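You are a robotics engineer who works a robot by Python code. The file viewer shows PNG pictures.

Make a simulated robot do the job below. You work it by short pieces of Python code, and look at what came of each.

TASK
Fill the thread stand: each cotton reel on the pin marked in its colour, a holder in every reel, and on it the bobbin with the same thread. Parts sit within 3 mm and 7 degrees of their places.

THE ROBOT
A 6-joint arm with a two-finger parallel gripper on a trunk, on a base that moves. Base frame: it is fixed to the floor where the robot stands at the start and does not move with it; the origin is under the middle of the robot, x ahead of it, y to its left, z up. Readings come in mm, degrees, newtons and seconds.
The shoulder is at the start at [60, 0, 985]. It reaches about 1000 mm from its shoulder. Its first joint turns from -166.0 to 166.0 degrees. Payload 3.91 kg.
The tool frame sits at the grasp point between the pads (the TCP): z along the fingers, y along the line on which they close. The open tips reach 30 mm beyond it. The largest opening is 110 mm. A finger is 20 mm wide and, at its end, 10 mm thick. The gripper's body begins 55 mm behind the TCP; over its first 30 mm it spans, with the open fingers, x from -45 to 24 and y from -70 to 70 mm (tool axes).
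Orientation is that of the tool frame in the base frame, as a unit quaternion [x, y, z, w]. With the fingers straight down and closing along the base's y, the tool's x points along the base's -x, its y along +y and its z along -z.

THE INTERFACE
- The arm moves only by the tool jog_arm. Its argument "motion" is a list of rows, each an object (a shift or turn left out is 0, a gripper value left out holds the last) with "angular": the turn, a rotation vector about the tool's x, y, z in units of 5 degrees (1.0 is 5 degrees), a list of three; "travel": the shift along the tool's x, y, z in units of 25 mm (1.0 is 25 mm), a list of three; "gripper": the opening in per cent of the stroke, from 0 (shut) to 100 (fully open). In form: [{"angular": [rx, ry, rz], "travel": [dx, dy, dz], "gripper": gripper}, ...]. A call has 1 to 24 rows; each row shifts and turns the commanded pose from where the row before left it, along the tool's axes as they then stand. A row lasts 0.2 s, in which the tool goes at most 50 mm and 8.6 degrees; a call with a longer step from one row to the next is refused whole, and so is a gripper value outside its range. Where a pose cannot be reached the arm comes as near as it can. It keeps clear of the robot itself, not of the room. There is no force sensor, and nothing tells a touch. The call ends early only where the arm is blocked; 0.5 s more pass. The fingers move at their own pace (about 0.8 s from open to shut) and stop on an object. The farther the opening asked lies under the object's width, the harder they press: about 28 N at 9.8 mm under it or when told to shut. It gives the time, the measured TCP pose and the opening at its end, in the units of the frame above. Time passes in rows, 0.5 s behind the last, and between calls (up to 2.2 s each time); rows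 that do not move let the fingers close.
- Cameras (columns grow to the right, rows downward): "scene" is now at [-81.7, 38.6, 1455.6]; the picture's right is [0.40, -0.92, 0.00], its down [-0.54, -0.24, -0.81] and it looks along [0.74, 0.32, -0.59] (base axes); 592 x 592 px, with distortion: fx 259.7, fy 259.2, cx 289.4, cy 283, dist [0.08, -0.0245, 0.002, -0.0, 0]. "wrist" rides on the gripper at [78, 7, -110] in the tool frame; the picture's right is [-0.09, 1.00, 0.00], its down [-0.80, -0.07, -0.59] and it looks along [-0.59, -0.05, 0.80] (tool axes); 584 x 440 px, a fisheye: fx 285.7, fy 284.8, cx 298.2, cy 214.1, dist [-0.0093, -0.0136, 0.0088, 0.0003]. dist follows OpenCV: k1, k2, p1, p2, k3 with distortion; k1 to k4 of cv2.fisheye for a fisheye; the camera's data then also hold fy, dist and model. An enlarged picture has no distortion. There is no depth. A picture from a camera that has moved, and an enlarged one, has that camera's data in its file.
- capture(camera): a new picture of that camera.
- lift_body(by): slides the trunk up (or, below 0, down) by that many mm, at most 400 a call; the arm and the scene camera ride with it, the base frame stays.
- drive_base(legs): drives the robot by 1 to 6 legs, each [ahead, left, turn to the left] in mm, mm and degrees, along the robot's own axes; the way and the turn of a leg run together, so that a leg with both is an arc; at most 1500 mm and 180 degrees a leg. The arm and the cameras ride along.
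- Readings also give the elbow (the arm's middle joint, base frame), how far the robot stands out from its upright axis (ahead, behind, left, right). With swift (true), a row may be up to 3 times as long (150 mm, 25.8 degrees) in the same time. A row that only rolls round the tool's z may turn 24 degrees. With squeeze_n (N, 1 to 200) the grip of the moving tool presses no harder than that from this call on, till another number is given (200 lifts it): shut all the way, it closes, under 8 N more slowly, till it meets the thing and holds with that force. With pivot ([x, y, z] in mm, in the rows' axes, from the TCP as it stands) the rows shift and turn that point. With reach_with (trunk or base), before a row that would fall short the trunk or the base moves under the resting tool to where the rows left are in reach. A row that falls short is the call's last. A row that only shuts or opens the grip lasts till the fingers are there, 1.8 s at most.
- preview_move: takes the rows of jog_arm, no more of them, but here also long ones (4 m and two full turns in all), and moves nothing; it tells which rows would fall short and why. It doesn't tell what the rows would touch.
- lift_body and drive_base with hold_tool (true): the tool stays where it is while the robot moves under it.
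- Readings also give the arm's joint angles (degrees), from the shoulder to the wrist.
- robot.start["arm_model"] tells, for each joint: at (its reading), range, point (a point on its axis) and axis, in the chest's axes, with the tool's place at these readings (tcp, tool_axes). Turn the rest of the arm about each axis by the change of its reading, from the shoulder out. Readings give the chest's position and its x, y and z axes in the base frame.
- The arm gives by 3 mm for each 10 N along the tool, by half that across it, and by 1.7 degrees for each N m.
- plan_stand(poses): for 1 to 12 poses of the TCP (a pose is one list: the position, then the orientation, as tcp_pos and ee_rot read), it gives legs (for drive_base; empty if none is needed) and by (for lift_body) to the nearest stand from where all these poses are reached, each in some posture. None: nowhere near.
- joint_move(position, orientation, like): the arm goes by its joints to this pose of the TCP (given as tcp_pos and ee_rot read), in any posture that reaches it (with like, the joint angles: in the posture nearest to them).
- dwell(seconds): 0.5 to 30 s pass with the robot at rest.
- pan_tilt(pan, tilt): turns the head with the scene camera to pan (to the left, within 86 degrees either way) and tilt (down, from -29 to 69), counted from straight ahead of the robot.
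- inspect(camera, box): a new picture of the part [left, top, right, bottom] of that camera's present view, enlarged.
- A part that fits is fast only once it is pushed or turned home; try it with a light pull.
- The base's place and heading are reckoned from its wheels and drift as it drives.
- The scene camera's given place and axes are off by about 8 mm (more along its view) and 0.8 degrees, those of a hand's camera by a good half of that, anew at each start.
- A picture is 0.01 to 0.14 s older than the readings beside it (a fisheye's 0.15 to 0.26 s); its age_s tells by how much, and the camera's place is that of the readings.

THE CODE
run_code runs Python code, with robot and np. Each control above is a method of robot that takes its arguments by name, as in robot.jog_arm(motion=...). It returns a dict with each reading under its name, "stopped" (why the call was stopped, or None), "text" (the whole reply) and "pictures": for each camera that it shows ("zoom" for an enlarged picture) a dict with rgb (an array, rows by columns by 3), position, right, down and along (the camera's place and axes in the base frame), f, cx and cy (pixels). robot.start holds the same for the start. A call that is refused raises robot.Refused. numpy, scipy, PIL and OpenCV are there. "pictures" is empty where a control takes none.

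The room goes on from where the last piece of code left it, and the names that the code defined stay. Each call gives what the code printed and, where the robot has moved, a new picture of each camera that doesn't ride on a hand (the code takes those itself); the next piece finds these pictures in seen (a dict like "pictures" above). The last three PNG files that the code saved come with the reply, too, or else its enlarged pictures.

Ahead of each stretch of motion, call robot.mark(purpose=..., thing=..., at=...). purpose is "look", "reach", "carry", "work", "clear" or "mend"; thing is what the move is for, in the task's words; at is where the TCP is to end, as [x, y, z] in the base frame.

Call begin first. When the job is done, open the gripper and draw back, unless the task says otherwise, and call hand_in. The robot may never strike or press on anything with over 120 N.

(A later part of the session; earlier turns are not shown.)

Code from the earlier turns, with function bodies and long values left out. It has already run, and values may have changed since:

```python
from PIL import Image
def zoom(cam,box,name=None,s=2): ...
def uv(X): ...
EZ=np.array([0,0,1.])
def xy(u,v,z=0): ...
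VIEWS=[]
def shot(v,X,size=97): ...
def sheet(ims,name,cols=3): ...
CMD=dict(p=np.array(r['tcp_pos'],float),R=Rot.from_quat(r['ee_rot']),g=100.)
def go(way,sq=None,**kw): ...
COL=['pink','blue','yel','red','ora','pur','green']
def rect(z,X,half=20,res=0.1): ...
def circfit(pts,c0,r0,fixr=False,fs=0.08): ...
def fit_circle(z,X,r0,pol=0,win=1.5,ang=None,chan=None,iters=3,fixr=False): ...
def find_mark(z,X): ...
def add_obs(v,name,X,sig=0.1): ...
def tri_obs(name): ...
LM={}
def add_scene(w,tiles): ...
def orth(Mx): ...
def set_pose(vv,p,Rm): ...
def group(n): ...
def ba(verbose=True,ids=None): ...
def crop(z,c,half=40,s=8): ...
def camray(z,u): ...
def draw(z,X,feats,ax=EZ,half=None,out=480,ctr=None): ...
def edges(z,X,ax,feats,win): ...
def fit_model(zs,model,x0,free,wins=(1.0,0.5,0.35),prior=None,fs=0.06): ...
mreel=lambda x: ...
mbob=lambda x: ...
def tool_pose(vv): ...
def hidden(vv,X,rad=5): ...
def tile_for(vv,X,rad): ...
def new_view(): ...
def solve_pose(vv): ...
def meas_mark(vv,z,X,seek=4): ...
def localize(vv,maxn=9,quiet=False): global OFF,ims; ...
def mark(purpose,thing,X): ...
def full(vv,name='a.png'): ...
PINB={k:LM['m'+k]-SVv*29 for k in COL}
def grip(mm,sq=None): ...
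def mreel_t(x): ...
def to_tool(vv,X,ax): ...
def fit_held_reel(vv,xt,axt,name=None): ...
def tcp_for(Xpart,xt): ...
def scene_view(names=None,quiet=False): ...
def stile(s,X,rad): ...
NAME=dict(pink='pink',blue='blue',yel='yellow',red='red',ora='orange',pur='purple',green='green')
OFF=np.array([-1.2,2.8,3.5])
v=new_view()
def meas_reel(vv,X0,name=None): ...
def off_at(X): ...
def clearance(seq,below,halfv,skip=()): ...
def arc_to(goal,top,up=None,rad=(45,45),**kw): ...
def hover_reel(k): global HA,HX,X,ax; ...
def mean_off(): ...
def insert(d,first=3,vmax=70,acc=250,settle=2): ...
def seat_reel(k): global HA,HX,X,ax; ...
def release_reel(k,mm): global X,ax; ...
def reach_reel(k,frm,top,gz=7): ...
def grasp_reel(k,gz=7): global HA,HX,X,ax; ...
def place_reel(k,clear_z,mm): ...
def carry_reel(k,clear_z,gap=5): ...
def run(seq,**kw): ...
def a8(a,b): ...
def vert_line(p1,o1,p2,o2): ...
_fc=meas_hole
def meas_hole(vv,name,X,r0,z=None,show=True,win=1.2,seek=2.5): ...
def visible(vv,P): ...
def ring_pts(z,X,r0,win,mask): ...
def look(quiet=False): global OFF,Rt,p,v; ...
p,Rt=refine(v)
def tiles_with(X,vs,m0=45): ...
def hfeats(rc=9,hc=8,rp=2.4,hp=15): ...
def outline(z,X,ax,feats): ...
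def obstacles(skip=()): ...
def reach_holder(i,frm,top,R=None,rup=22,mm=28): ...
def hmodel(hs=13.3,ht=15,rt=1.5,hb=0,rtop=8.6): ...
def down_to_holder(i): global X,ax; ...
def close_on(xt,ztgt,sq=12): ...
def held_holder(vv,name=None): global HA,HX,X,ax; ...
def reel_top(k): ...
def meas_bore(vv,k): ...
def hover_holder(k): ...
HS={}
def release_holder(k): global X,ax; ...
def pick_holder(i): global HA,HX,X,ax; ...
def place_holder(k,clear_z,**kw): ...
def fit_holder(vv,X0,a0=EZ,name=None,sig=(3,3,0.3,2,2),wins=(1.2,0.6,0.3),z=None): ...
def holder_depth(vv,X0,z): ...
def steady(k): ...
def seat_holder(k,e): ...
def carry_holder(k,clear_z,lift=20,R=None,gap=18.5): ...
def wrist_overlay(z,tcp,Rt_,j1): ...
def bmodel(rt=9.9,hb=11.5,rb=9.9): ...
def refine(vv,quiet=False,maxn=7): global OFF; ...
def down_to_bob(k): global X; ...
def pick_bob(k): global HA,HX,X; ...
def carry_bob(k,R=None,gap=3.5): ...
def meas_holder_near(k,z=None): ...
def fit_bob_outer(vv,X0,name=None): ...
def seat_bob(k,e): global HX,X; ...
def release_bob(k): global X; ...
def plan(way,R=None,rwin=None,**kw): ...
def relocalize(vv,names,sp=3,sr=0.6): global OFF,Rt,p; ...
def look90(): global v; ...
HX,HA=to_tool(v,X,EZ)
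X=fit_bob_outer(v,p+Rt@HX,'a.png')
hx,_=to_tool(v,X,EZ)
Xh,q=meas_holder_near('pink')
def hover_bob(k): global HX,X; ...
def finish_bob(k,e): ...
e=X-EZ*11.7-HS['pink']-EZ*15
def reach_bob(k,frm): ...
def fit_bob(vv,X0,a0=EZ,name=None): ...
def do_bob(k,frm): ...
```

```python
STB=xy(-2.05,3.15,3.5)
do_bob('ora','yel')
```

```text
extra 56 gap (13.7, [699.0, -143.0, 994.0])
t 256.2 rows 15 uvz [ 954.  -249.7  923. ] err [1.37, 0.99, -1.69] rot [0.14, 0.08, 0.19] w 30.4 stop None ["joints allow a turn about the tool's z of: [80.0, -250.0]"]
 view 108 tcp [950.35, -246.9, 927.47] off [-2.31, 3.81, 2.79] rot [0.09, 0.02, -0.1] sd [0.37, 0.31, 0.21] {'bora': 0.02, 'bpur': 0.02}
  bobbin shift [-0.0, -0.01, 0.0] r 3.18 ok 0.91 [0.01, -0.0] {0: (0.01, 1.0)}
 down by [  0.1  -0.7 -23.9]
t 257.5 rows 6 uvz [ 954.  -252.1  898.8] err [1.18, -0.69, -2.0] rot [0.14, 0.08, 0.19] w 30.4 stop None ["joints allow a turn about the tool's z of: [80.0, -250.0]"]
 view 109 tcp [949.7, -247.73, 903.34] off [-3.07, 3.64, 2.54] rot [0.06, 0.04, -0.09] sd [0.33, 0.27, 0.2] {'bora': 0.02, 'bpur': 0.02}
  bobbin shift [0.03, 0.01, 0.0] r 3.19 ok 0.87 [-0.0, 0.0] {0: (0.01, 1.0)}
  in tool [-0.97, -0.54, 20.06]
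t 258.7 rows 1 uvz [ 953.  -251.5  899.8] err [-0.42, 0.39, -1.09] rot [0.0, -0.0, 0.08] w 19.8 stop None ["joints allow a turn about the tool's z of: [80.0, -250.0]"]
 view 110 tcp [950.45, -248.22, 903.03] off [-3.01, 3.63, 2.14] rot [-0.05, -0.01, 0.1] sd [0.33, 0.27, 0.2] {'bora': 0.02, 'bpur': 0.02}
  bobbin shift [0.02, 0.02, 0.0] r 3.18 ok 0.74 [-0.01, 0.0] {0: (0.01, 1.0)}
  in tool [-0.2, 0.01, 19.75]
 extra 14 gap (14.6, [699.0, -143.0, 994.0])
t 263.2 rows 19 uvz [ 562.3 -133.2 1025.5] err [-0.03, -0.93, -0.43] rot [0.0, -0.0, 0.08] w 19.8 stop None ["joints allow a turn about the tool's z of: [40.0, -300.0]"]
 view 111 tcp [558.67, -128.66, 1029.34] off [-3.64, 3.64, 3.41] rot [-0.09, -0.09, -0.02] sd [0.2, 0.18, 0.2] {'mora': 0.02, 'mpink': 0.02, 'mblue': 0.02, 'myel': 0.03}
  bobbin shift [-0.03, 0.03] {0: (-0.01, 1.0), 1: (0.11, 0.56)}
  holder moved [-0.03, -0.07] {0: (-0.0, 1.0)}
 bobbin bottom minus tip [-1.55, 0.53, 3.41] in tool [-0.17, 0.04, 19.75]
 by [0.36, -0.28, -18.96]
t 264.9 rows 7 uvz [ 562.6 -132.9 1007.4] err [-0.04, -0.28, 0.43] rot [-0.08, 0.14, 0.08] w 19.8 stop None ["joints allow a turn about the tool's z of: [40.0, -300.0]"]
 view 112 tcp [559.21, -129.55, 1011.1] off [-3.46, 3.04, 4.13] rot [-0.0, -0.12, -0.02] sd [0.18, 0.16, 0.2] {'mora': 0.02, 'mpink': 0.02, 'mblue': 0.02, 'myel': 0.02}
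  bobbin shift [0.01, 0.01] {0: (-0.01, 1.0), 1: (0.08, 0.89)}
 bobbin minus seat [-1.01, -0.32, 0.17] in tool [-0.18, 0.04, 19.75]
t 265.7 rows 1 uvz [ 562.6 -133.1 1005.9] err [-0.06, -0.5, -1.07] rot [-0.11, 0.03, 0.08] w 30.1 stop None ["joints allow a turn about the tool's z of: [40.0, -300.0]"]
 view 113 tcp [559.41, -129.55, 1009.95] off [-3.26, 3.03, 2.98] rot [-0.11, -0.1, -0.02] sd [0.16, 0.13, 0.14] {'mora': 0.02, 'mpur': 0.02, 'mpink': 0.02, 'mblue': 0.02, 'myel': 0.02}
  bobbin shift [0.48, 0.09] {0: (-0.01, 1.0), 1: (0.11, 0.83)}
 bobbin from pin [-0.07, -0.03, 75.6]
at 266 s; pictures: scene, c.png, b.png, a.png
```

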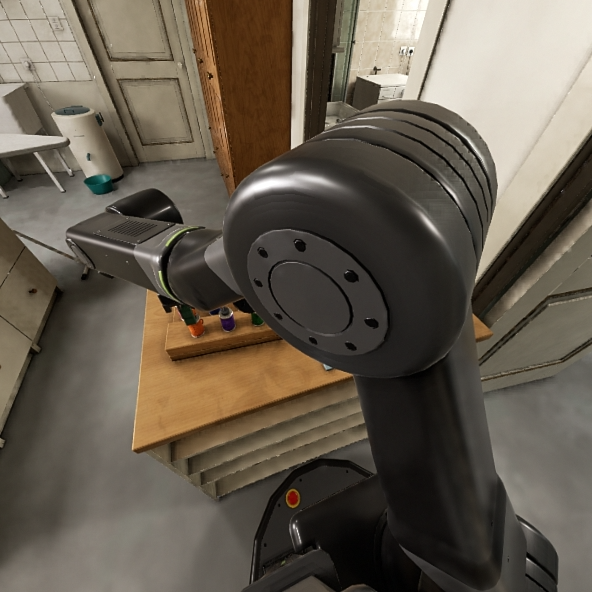

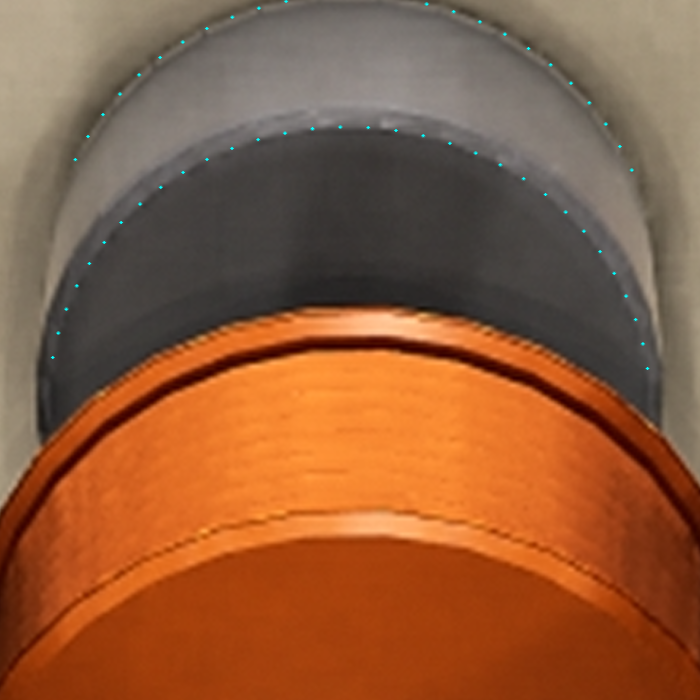

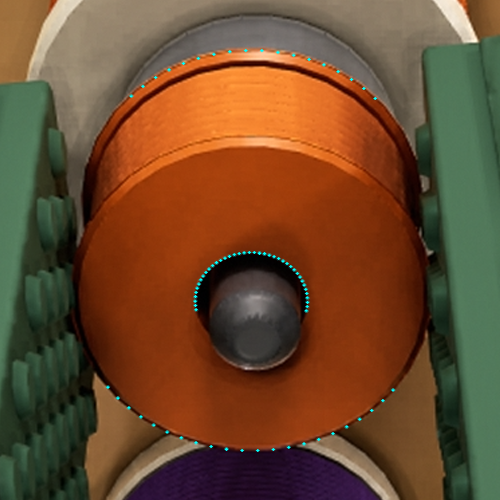

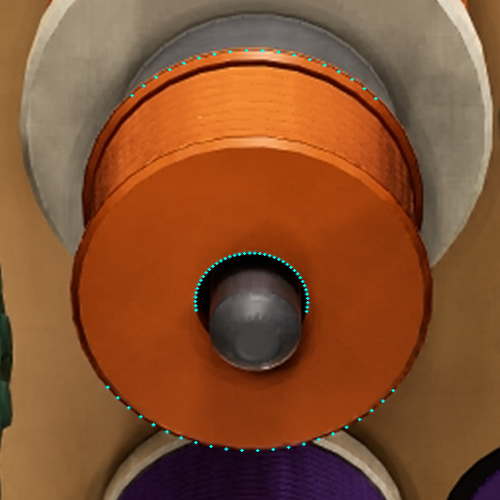

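```python
STB=xy(-2.8,3.15,3.5)
def seat_bob(k,e):
    global X,HX
    assert np.hypot(*e[:2])<3
    dO=uv(OFF-STB); d=np.r_[-e[:2],-e[2]-15-0.5]+xy(*(dO*[0.55,0.5,0.6])); print(' by',np.round(uv(d),2).tolist())
    insert(d,first=1.5,vmax=35,acc=100); look(); X=fit_bob_outer(v,p+Rt@HX,'b.png'); hx,_=to_tool(v,X,EZ)
    g=X-HS[k]-EZ*11.7; print(' bobbin minus seat',np.round(uv(g),2).tolist(),'in tool',np.round(hx,2).tolist()); return g,np.linalg.norm(hx-HX)
do_bob('pur','ora')
```

```text
extra 28 gap (13.4, [630.0, -137.0, 994.0])
t 269.0 rows 15 uvz [ 908.5 -137.3  923.3] err [0.39, -0.77, -1.23] rot [-0.11, 0.03, 0.08] w 30.1 stop None ["joints allow a turn about the tool's z of: [80.0, -260.0]"]
 view 114 tcp [904.99, -133.25, 926.66] off [-3.08, 3.29, 2.13] rot [-0.06, 0.03, -0.01] sd [0.25, 0.16, 0.1] {'bgreen': 0.01, 'bpur': 0.07, 'o0': 0.04, 'bred': 0.02, 'o1': 0.03, 'o2': 0.04}
  bobbin shift [-0.04, -0.03, 0.0] r 3.18 ok 1.0 [0.0, -0.0] {0: (0.01, 1.0)}
 down by [  0.5  -0.2 -23.5]
t 270.3 rows 6 uvz [ 909.8 -135.7  899.3] err [1.18, 1.12, -1.75] rot [-0.11, 0.03, 0.08] w 30.1 stop None ["joints allow a turn about the tool's z of: [80.0, -260.0]"]
 view 115 tcp [906.3, -133.95, 904.38] off [-2.28, 2.82, 3.33] rot [-0.05, -0.01, -0.01] sd [0.22, 0.16, 0.08] {'bgreen': 0.02, 'bpur': 0.02, 'o0': 0.02, 'bred': 0.02, 'o1': 0.04}
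  bobbin shift [-0.01, -0.01, 0.0] r 3.19 ok 1.0 [-0.01, -0.0] {0: (0.01, 1.0)}
  in tool [0.23, 0.06, 21.09]
t 272.2 rows 1 uvz [ 909.8 -135.3  899. ] err [1.33, 1.43, -1.52] rot [-0.27, 0.32, 0.08] w 19.6 stop None ["joints allow a turn about the tool's z of: [80.0, -260.0]"]
 view 116 tcp [905.62, -133.22, 903.65] off [-2.81, 3.5, 3.13] rot [-0.09, 0.05, 0.01] sd [0.25, 0.23, 0.09] {'bgreen': 0.03, 'bpur': 0.26, 'o0': 0.02, 'bred': 0.01, 'o1': 0.19}
  bobbin shift [0.4, 0.63, 0.0] r 3.21 ok 1.0 [-0.04, 0.01] {0: (0.01, 1.0)}
  in tool [-0.89, -0.02, 20.36]
 extra 10 gap (12.2, [699.0, -143.0, 994.0])
t 275.5 rows 16 uvz [ 631.9 -142.6 1026.3] err [-0.16, -2.42, -0.22] rot [-0.16, 0.28, 0.08] w 19.6 stop None ["joints allow a turn about the tool's z of: [50.0, -290.0]"]
 view 117 tcp [628.42, -137.7, 1029.79] off [-3.61, 2.52, 3.27] rot [-0.07, 0.12, -0.06] sd [0.18, 0.15, 0.15] {'mora': 0.02, 'mpur': 0.02, 'mblue': 0.04, 'myel': 0.02, 'mred': 0.02}
  bobbin shift [-0.07, 0.0] {0: (-0.0, 1.0), 1: (0.05, 0.89)}
  holder moved [-0.12, -0.01] {0: (-0.01, 1.0)}
 bobbin bottom minus tip [-0.85, -0.65, 3.26] in tool [-0.82, -0.02, 20.36]
 by [0.4, 0.33, -18.9]
t 277.0 rows 7 uvz [ 632.3 -139.8 1007.4] err [-0.17, 0.08, -0.22] rot [-0.01, 0.36, -0.03] w 19.6 stop None ["joints allow a turn about the tool's z of: [50.0, -290.0]"]
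 view 118 tcp [628.92, -136.53, 1011.14] off [-3.52, 3.35, 3.53] rot [-0.08, 0.19, -0.03] sd [0.15, 0.13, 0.14] {'mora': 0.02, 'mpur': 0.02, 'mblue': 0.02, 'myel': 0.02, 'mred': 0.02}
  bobbin shift [-0.02, -0.0] {0: (-0.0, 1.0), 1: (0.1, 0.78)}
 bobbin minus seat [-0.38, 0.51, -0.38] in tool [-0.81, -0.02, 20.36]
t 277.8 rows 1 uvz [ 631.9 -140.  1007.6] err [-0.55, -0.15, -0.02] rot [-0.05, 0.25, -0.03] w 30.7 stop None ["joints allow a turn about the tool's z of: [50.0, -290.0]"]
 view 119 tcp [628.58, -136.85, 1011.34] off [-3.86, 3.03, 3.72] rot [-0.14, 0.13, -0.05] sd [0.15, 0.11, 0.11] {'mora': 0.02, 'mpur': 0.02, 'mgreen': 0.04, 'mblue': 0.02, 'myel': 0.04, 'mred': 0.04}
  bobbin shift [-0.44, -0.34] {0: (0.0, 1.0), 1: (0.1, 0.94)}
 bobbin from pin [-0.43, -0.87, 75.6]
at 278 s; pictures: scene, c.png, b.png, a.png
```

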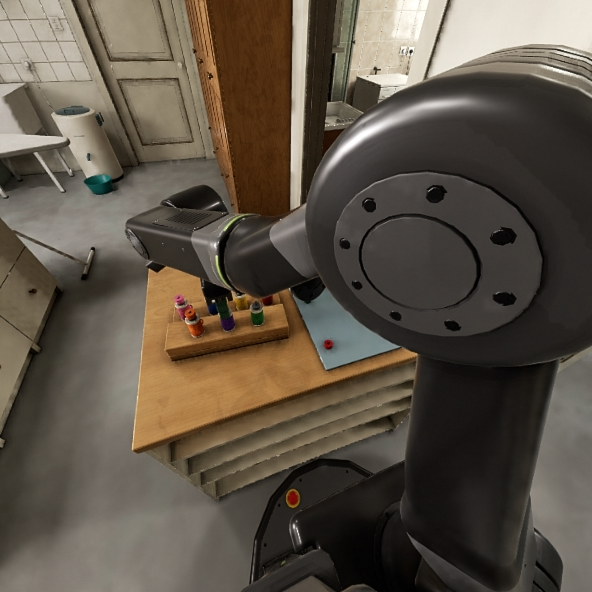

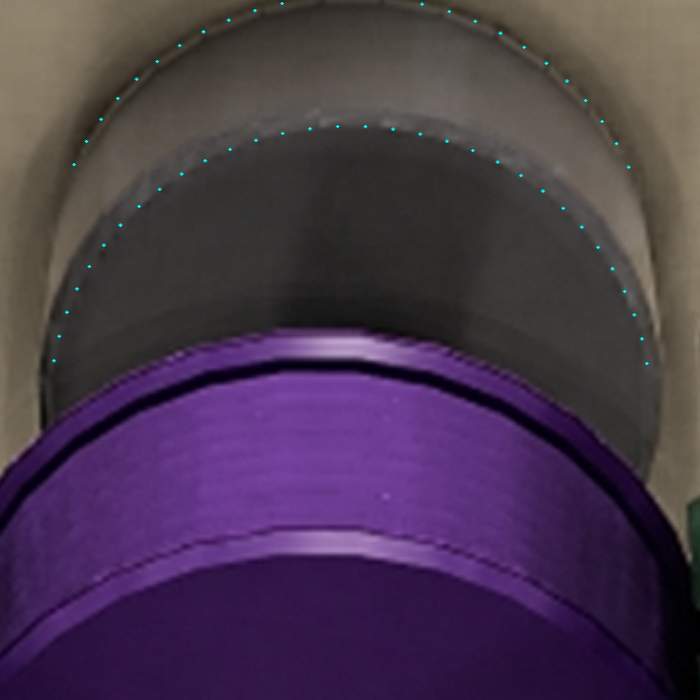

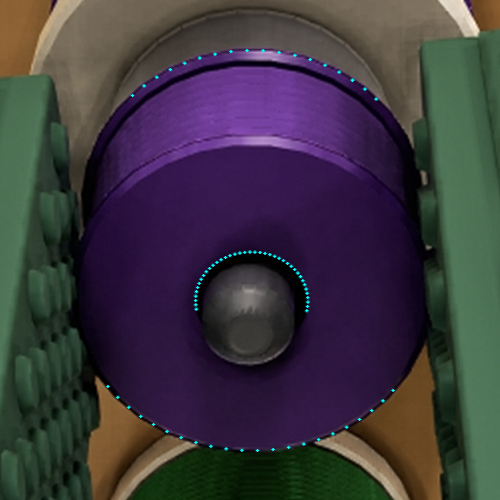

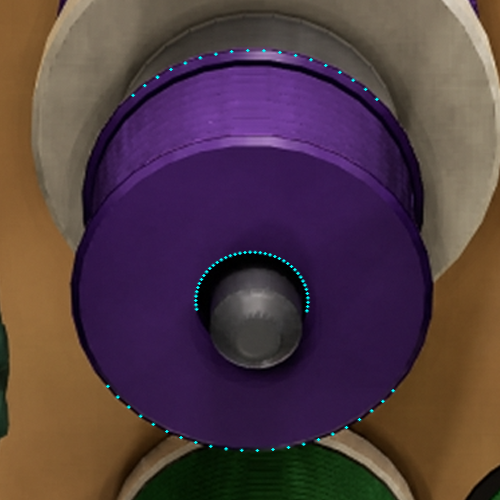

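```python
STB=xy(-3.15,3.1,3.4)
do_bob('red','pur')
```

```text
extra 28 gap (14.9, [699.0, -143.0, 994.0])
t 280.6 rows 13 uvz [ 851.3 -236.9  922.9] err [-0.17, 0.22, -1.57] rot [-0.05, 0.25, -0.03] w 30.7 stop None ["joints allow a turn about the tool's z of: [70.0, -270.0]"]
 view 120 tcp [848.09, -234.17, 927.21] off [-3.36, 2.97, 2.74] rot [-0.04, 0.08, -0.03] sd [0.37, 0.17, 0.24] {'bred': 0.02, 'bgreen': 0.03, 'o1': 0.07}
  bobbin shift [-0.0, 0.01, 0.0] r 3.18 ok 1.0 [0.0, -0.0] {0: (0.01, 1.0)}
 down by [  0.3   0.3 -23.8]
t 282.0 rows 6 uvz [ 852.5 -237.8  899.3] err [0.71, -0.96, -1.35] rot [-0.05, 0.25, -0.03] w 30.7 stop None ["joints allow a turn about the tool's z of: [70.0, -270.0]"]
 view 121 tcp [848.25, -234.2, 903.29] off [-3.53, 2.66, 2.64] rot [-0.01, 0.02, 0.01] sd [0.35, 0.24, 0.29] {'bred': 0.02, 'bgreen': 0.02}
  bobbin shift [0.03, 0.03, 0.0] r 3.18 ok 1.0 [0.0, -0.0] {0: (-0.0, 1.0)}
  in tool [-0.89, 0.06, 20.0]
t 283.5 rows 1 uvz [ 852.7 -236.9  900.4] err [0.32, -0.1, -0.37] rot [-0.3, 0.21, 0.08] w 19.5 stop None ["joints allow a turn about the tool's z of: [70.0, -270.0]"]
 view 122 tcp [848.96, -234.14, 902.87] off [-3.44, 2.66, 2.09] rot [-0.01, 0.01, -0.02] sd [0.35, 0.24, 0.29] {'bred': 0.02, 'bgreen': 0.02}
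  bobbin shift [0.05, 0.04, 0.0] r 3.19 ok 0.96 [-0.0, -0.0] {0: (0.01, 1.0)}
  in tool [-0.19, 0.01, 19.58]
 extra 10 gap (29.3, [699.0, -143.0, 971.0])
t 286.2 rows 13 uvz [745.6 -72.2 995.7] err [0.37, -0.77, -0.18] rot [0.03, 0.11, 0.08] w 19.5 stop None ["joints allow a turn about the tool's z of: [60.0, -280.0]"]
 view 123 tcp [741.62, -68.41, 999.3] off [-3.58, 3.0, 3.42] rot [-0.06, 0.03, -0.05] sd [0.17, 0.27, 0.11] {'mgreen': 0.02, 'myel': 0.02, 'mred': 0.02, 'bgreen': 0.04}
  bobbin shift [-0.03, -0.0] {0: (-0.01, 1.0), 1: (0.1, 0.78)}
  holder moved [0.05, -0.06] {0: (-0.01, 0.97)}
 bobbin bottom minus tip [-0.51, -0.09, 3.52] in tool [-0.16, 0.01, 19.58]
 by [0.27, 0.04, -19.01]
t 287.7 rows 7 uvz [745.  -72.3 976.8] err [-0.46, -0.93, -0.07] rot [0.11, -0.03, 0.08] w 19.5 stop None ["joints allow a turn about the tool's z of: [60.0, -280.0]"]
 view 124 tcp [741.95, -68.21, 980.9] off [-3.52, 3.17, 4.02] rot [-0.1, 0.05, -0.05] sd [0.18, 0.26, 0.1] {'mgreen': 0.02, 'myel': 0.04, 'mred': 0.04, 'bgreen': 0.08}
  bobbin shift [-0.05, -0.04] {0: (-0.0, 1.0), 1: (0.05, 1.0)}
 bobbin minus seat [-0.23, 0.07, 0.12] in tool [-0.11, -0.03, 19.58]
t 288.7 rows 1 uvz [744.9 -73.4 975.9] err [-0.58, -2.04, -0.97] rot [0.0, -0.0, 0.08] w 30.8 stop None ["joints allow a turn about the tool's z of: [60.0, -280.0]"]
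 view 125 tcp [741.46, -68.62, 980.05] off [-4.01, 2.76, 3.17] rot [-0.12, -0.03, -0.04] sd [0.15, 0.25, 0.09] {'mgreen': 0.02, 'myel': 0.02, 'mred': 0.02, 'bgreen': 0.03}
  bobbin shift [-0.09, -0.22] {0: (-0.0, 1.0), 1: (0.11, 0.56)}
 bobbin from pin [0.36, 0.03, 75.6]
at 289 s; pictures: scene, c.png, b.png, a.png
```

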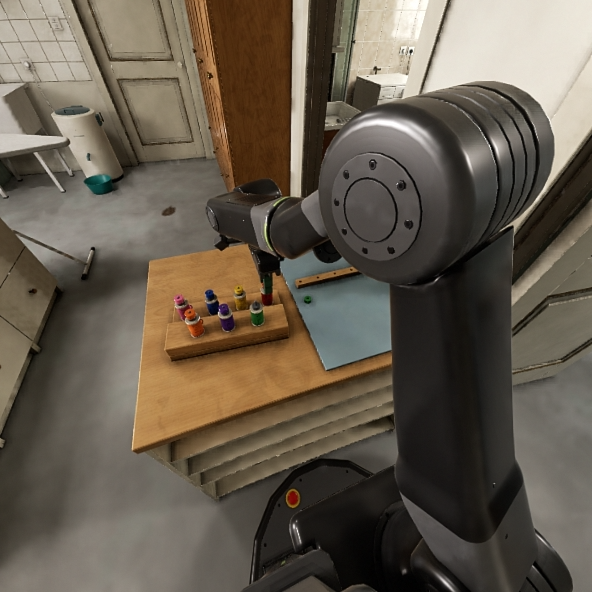

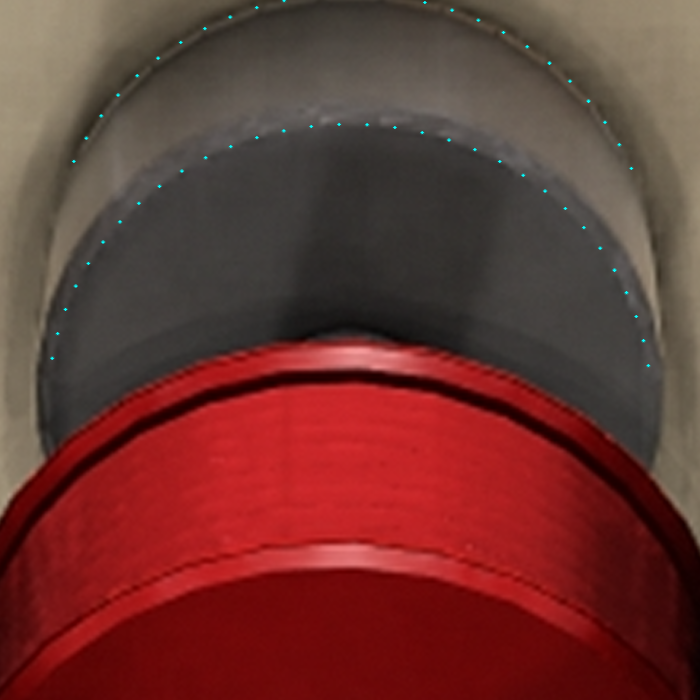

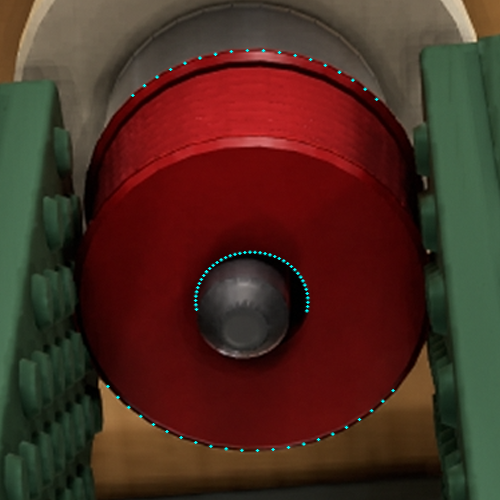

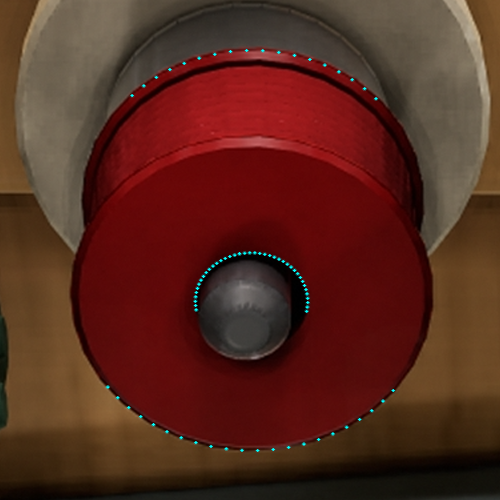

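```python
STB=xy(-3.4,3.05,3.4)
do_bob('green','red')
```

```text
extra 28 gap (33.4, [699.0, -143.0, 971.0])
t 290.7 rows 10 uvz [856.6 -88.6 924.8] err [0.83, -0.9, 0.42] rot [0.0, -0.0, 0.08] w 30.8 stop None ["joints allow a turn about the tool's z of: [70.0, -270.0]"]
 view 126 tcp [852.46, -84.79, 927.37] off [-3.27, 2.94, 2.99] rot [0.02, 0.01, -0.01] sd [0.32, 0.29, 0.32] {'bgreen': 0.02, 'o0': 0.02, 'o1': 0.03}
  bobbin shift [0.0, -0.01, 0.0] r 3.19 ok 1.0 [-0.0, -0.01] {0: (0.0, 1.0)}
 down by [  0.5   0.  -23.9]
t 292.0 rows 6 uvz [855.9 -88.  899.6] err [-0.35, -0.29, -0.93] rot [0.0, -0.0, 0.08] w 30.8 stop None ["joints allow a turn about the tool's z of: [70.0, -270.0]"]
 view 127 tcp [852.28, -84.99, 903.36] off [-3.98, 2.7, 2.83] rot [-0.01, 0.03, 0.02] sd [0.32, 0.29, 0.31] {'bgreen': 0.02, 'o0': 0.03}
  bobbin shift [0.03, 0.03, 0.0] r 3.18 ok 1.0 [-0.0, -0.0] {0: (0.01, 1.0)}
  in tool [-1.38, 0.02, 20.07]
t 293.0 rows 1 uvz [856.7 -88.1 899.1] err [-0.57, -0.43, -1.5] rot [-0.16, 0.28, 0.08] w 19.7 stop None ["joints allow a turn about the tool's z of: [70.0, -270.0]"]
 view 128 tcp [853.23, -84.66, 903.88] off [-4.0, 3.02, 3.28] rot [0.01, 0.01, 0.01] sd [0.32, 0.29, 0.31] {'bgreen': 0.02, 'o0': 0.02}
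  bobbin shift [0.04, 0.04, 0.0] r 3.19 ok 1.0 [-0.01, 0.0] {0: (-0.0, 1.0)}
  in tool [-0.44, -0.31, 20.6]
 extra 10 gap (43.1, [630.0, -137.0, 994.0])
t 295.8 rows 13 uvz [ 701.9 -145.2 1026.1] err [-0.25, 0.53, -0.78] rot [-0.19, 0.17, 0.08] w 19.5 stop None ["joints allow a turn about the tool's z of: [50.0, -280.0]"]
 view 129 tcp [698.62, -142.38, 1029.86] off [-3.5, 3.3, 2.97] rot [-0.12, 0.24, -0.05] sd [0.22, 0.16, 0.15] {'mpur': 0.02, 'mgreen': 0.02, 'myel': 0.02, 'mred': 0.02, 'o0': 0.11}
  bobbin shift [-0.29, 0.33] {0: (0.0, 1.0), 1: (0.02, 0.89)}
  holder moved [0.19, -0.46] {0: (-0.01, 1.0)}
 bobbin bottom minus tip [-0.65, 0.83, 3.07] in tool [-0.16, 0.03, 20.6]
 by [0.6, -0.71, -18.83]
t 297.3 rows 7 uvz [ 703.  -145.8 1007.9] err [0.31, 0.62, -0.16] rot [-0.05, 0.25, 0.08] w 19.5 stop None ["joints allow a turn about the tool's z of: [50.0, -280.0]"]
 view 130 tcp [698.56, -142.81, 1011.96] off [-4.15, 3.58, 3.9] rot [0.02, 0.3, -0.04] sd [0.22, 0.14, 0.15] {'mpur': 0.03, 'mgreen': 0.02, 'myel': 0.02, 'mred': 0.02}
  bobbin shift [-0.01, 0.0] {0: (-0.01, 1.0), 1: (0.1, 0.83)}
 bobbin minus seat [-0.7, 0.48, 0.17] in tool [-0.14, 0.03, 20.6]
t 298.1 rows 1 uvz [ 702.3 -146.7 1006.6] err [-0.43, -0.34, -1.46] rot [-0.16, 0.28, 0.08] w 30.6 stop None ["joints allow a turn about the tool's z of: [50.0, -280.0]"]
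 view 131 tcp [698.25, -143.01, 1011.16] off [-4.46, 3.38, 3.1] rot [-0.05, 0.28, -0.06] sd [0.22, 0.14, 0.14] {'mpur': 0.02, 'mgreen': 0.02, 'myel': 0.02, 'mred': 0.02}
  bobbin shift [-0.08, 0.05] {0: (-0.0, 1.0), 1: (0.1, 0.89)}
 bobbin from pin [-0.82, 0.06, 75.6]
at 298 s; pictures: scene, c.png, b.png, a.png
```

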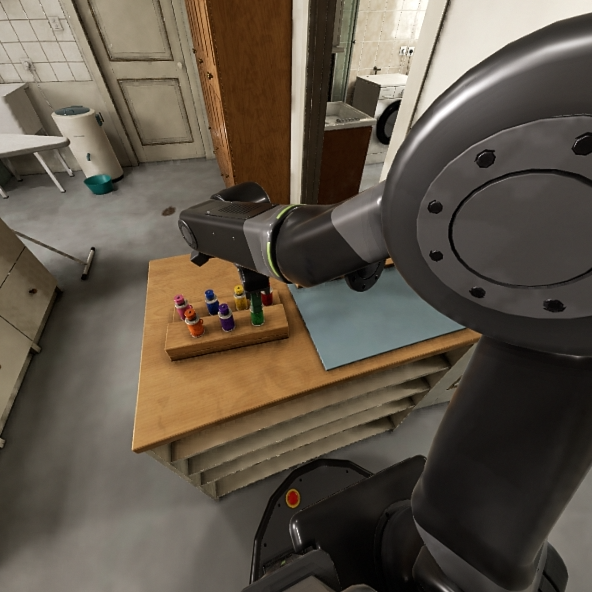

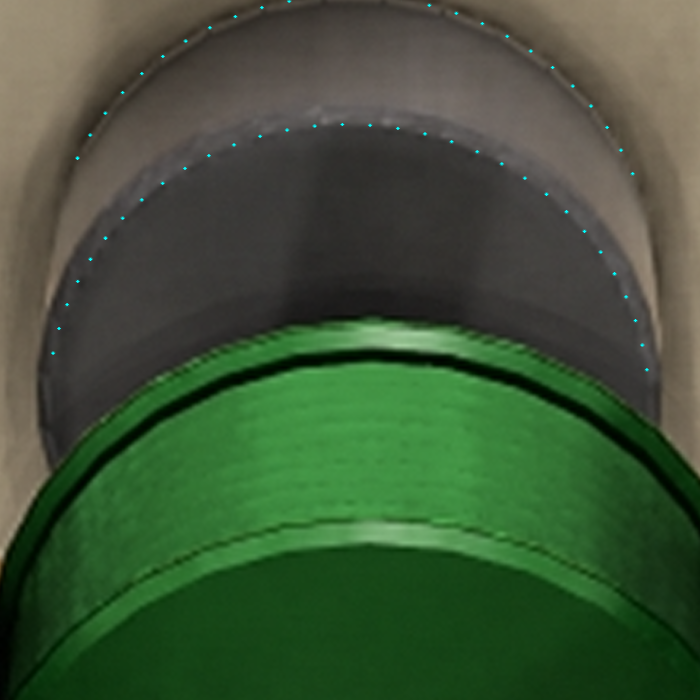

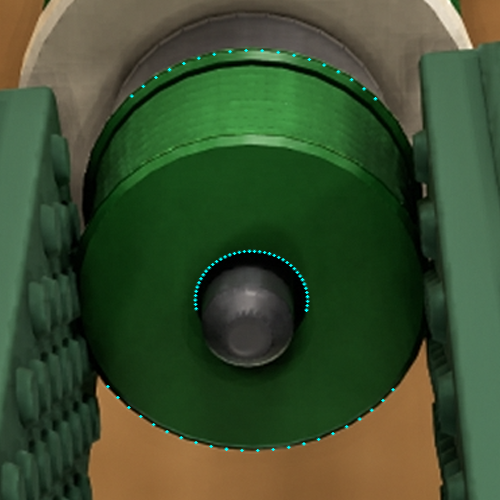

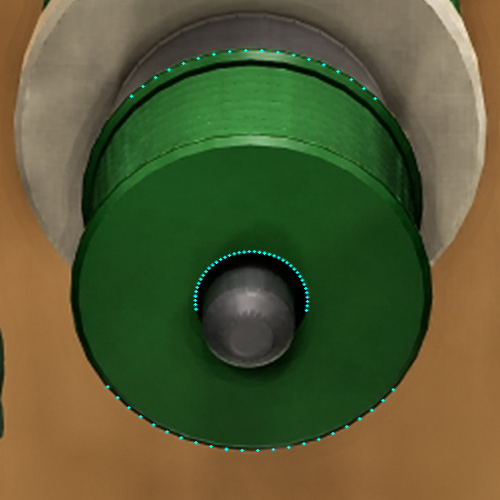

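```python
goal=xy(830,-143,1105); mark('clear','thread stand',goal)
go([np.r_[CMD['p'][:2],1075],goal],rad=35,mm=110,gat=0.4,settle=1)
s=scene_view(['mred'],quiet=True); set_pose(s,*VIEWS[4]['pose'])
zf_=zoom('scene',[165,262,295,372]); zf_.update(position=s['pose'][0]); zf_['right'],zf_['down'],zf_['along']=s['pose'][1].T
Image.fromarray(zf_['rgb']).resize((1480,1480),Image.LANCZOS).save('a.png')
ims=[]
for k in COL:
    z=stile(s,PINB[k]+EZ*40,45)
    ft=[('circ',55,14.8,-120,120),('circ',75.6,10.1,0,355),('circ',78.9,1.4,0,355),('circ',55.3,9,-60,60)]+([('circ',0.3,14.8,-70,70)])
    ims.append(draw(z,PINB[k],ft,out=470))
sheet(ims,'b.png',4)
```

```text
t 300.1 rows 9 uvz [ 831.1 -142.  1103.7] err [1.11, 1.05, -1.3] rot [-0.01, 0.36, 0.19] w 109.4 stop None ["joints allow a turn about the tool's z of: [70.0, -270.0]"]
at 300 s; pictures: scene, a.png, b.png
```

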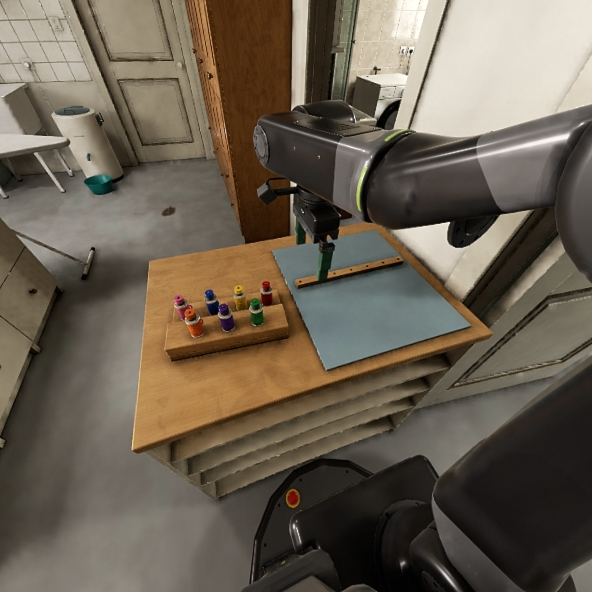

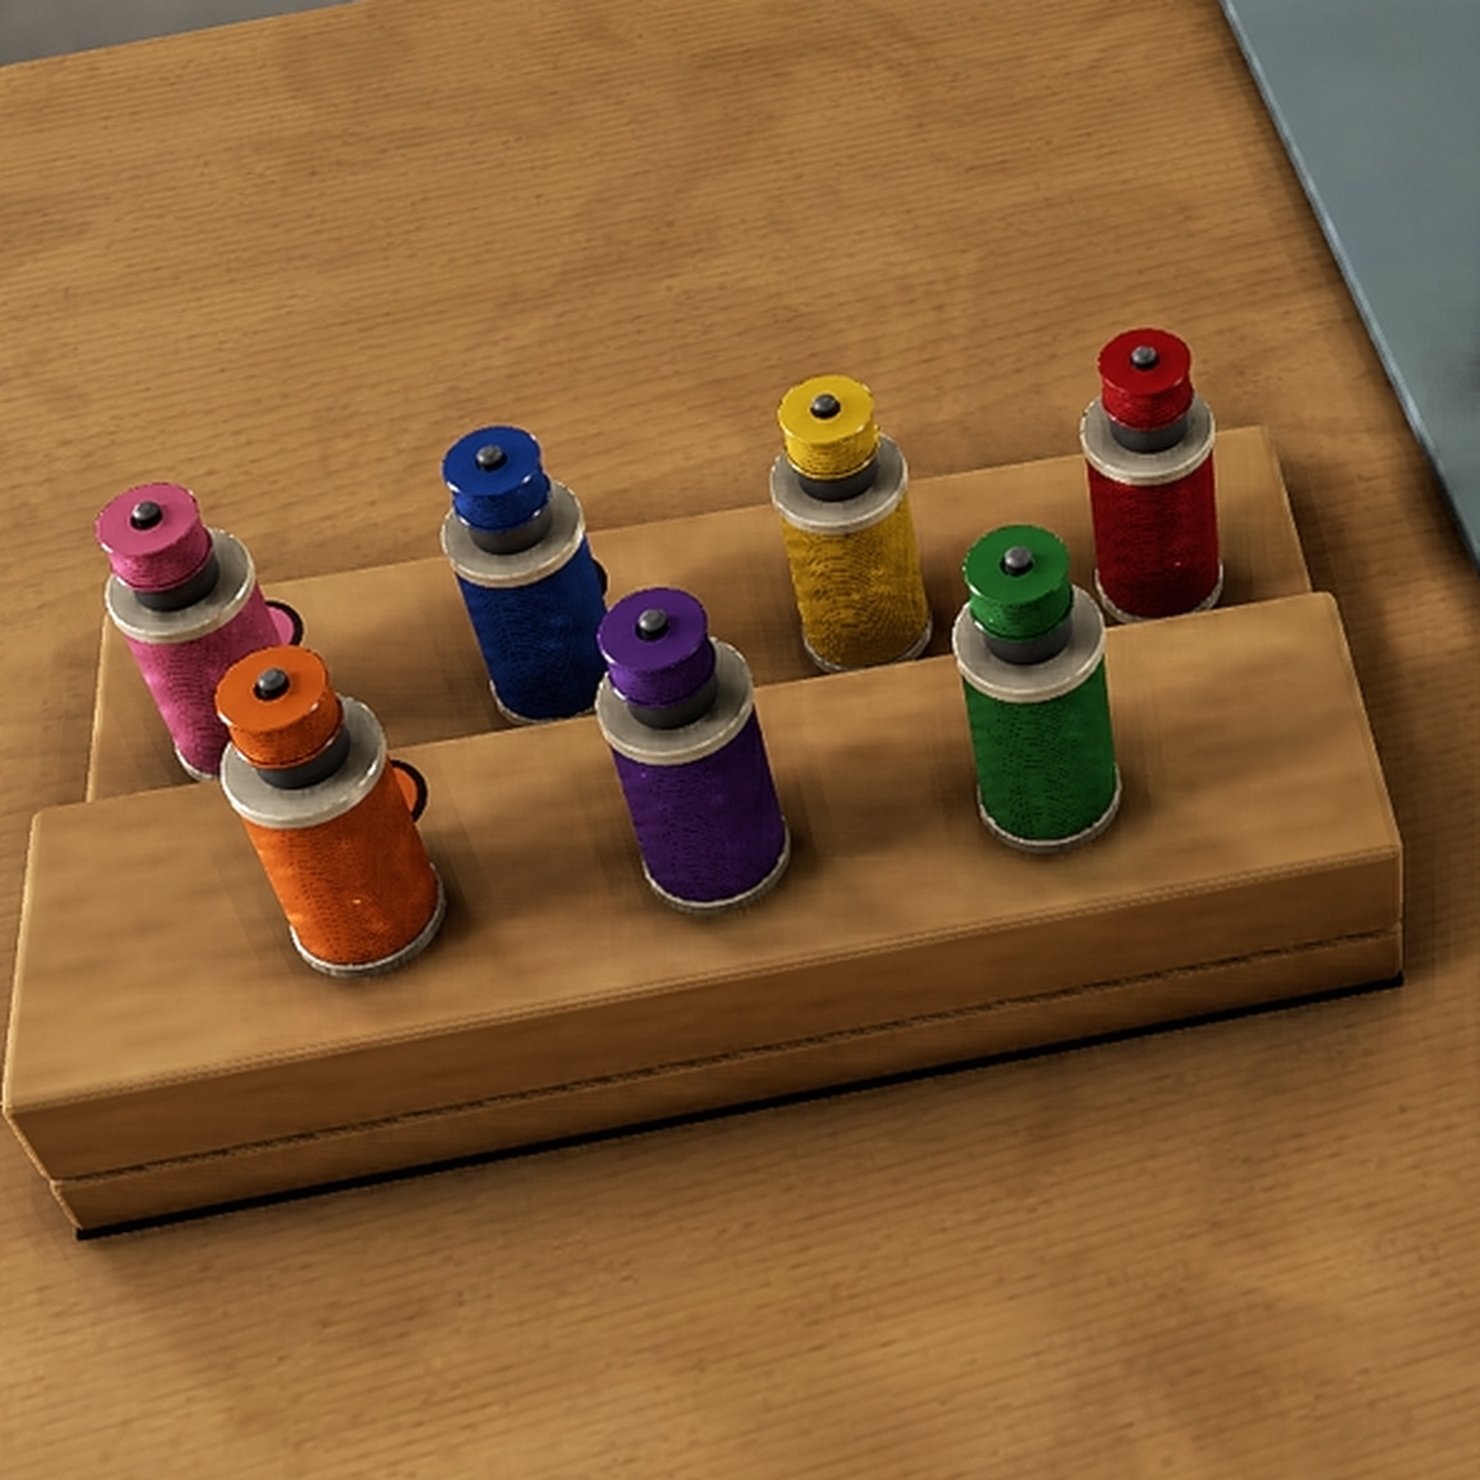

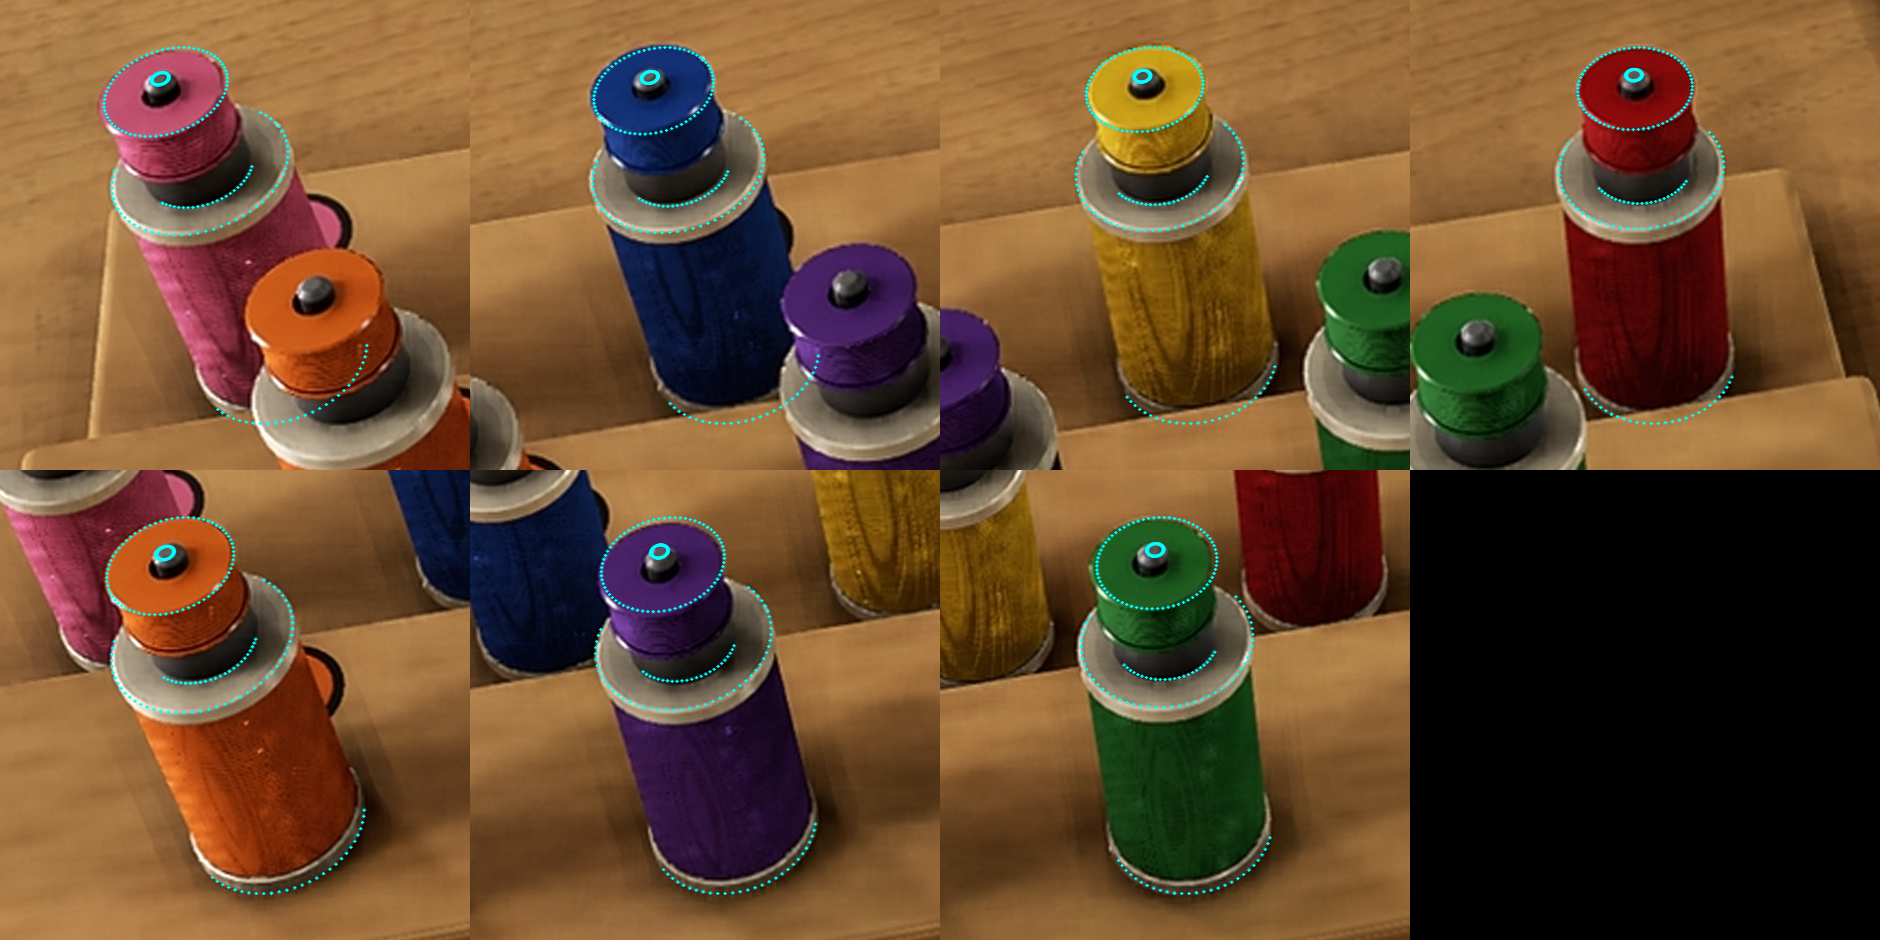

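Request:
hand_in()

```text
Handed in.
```

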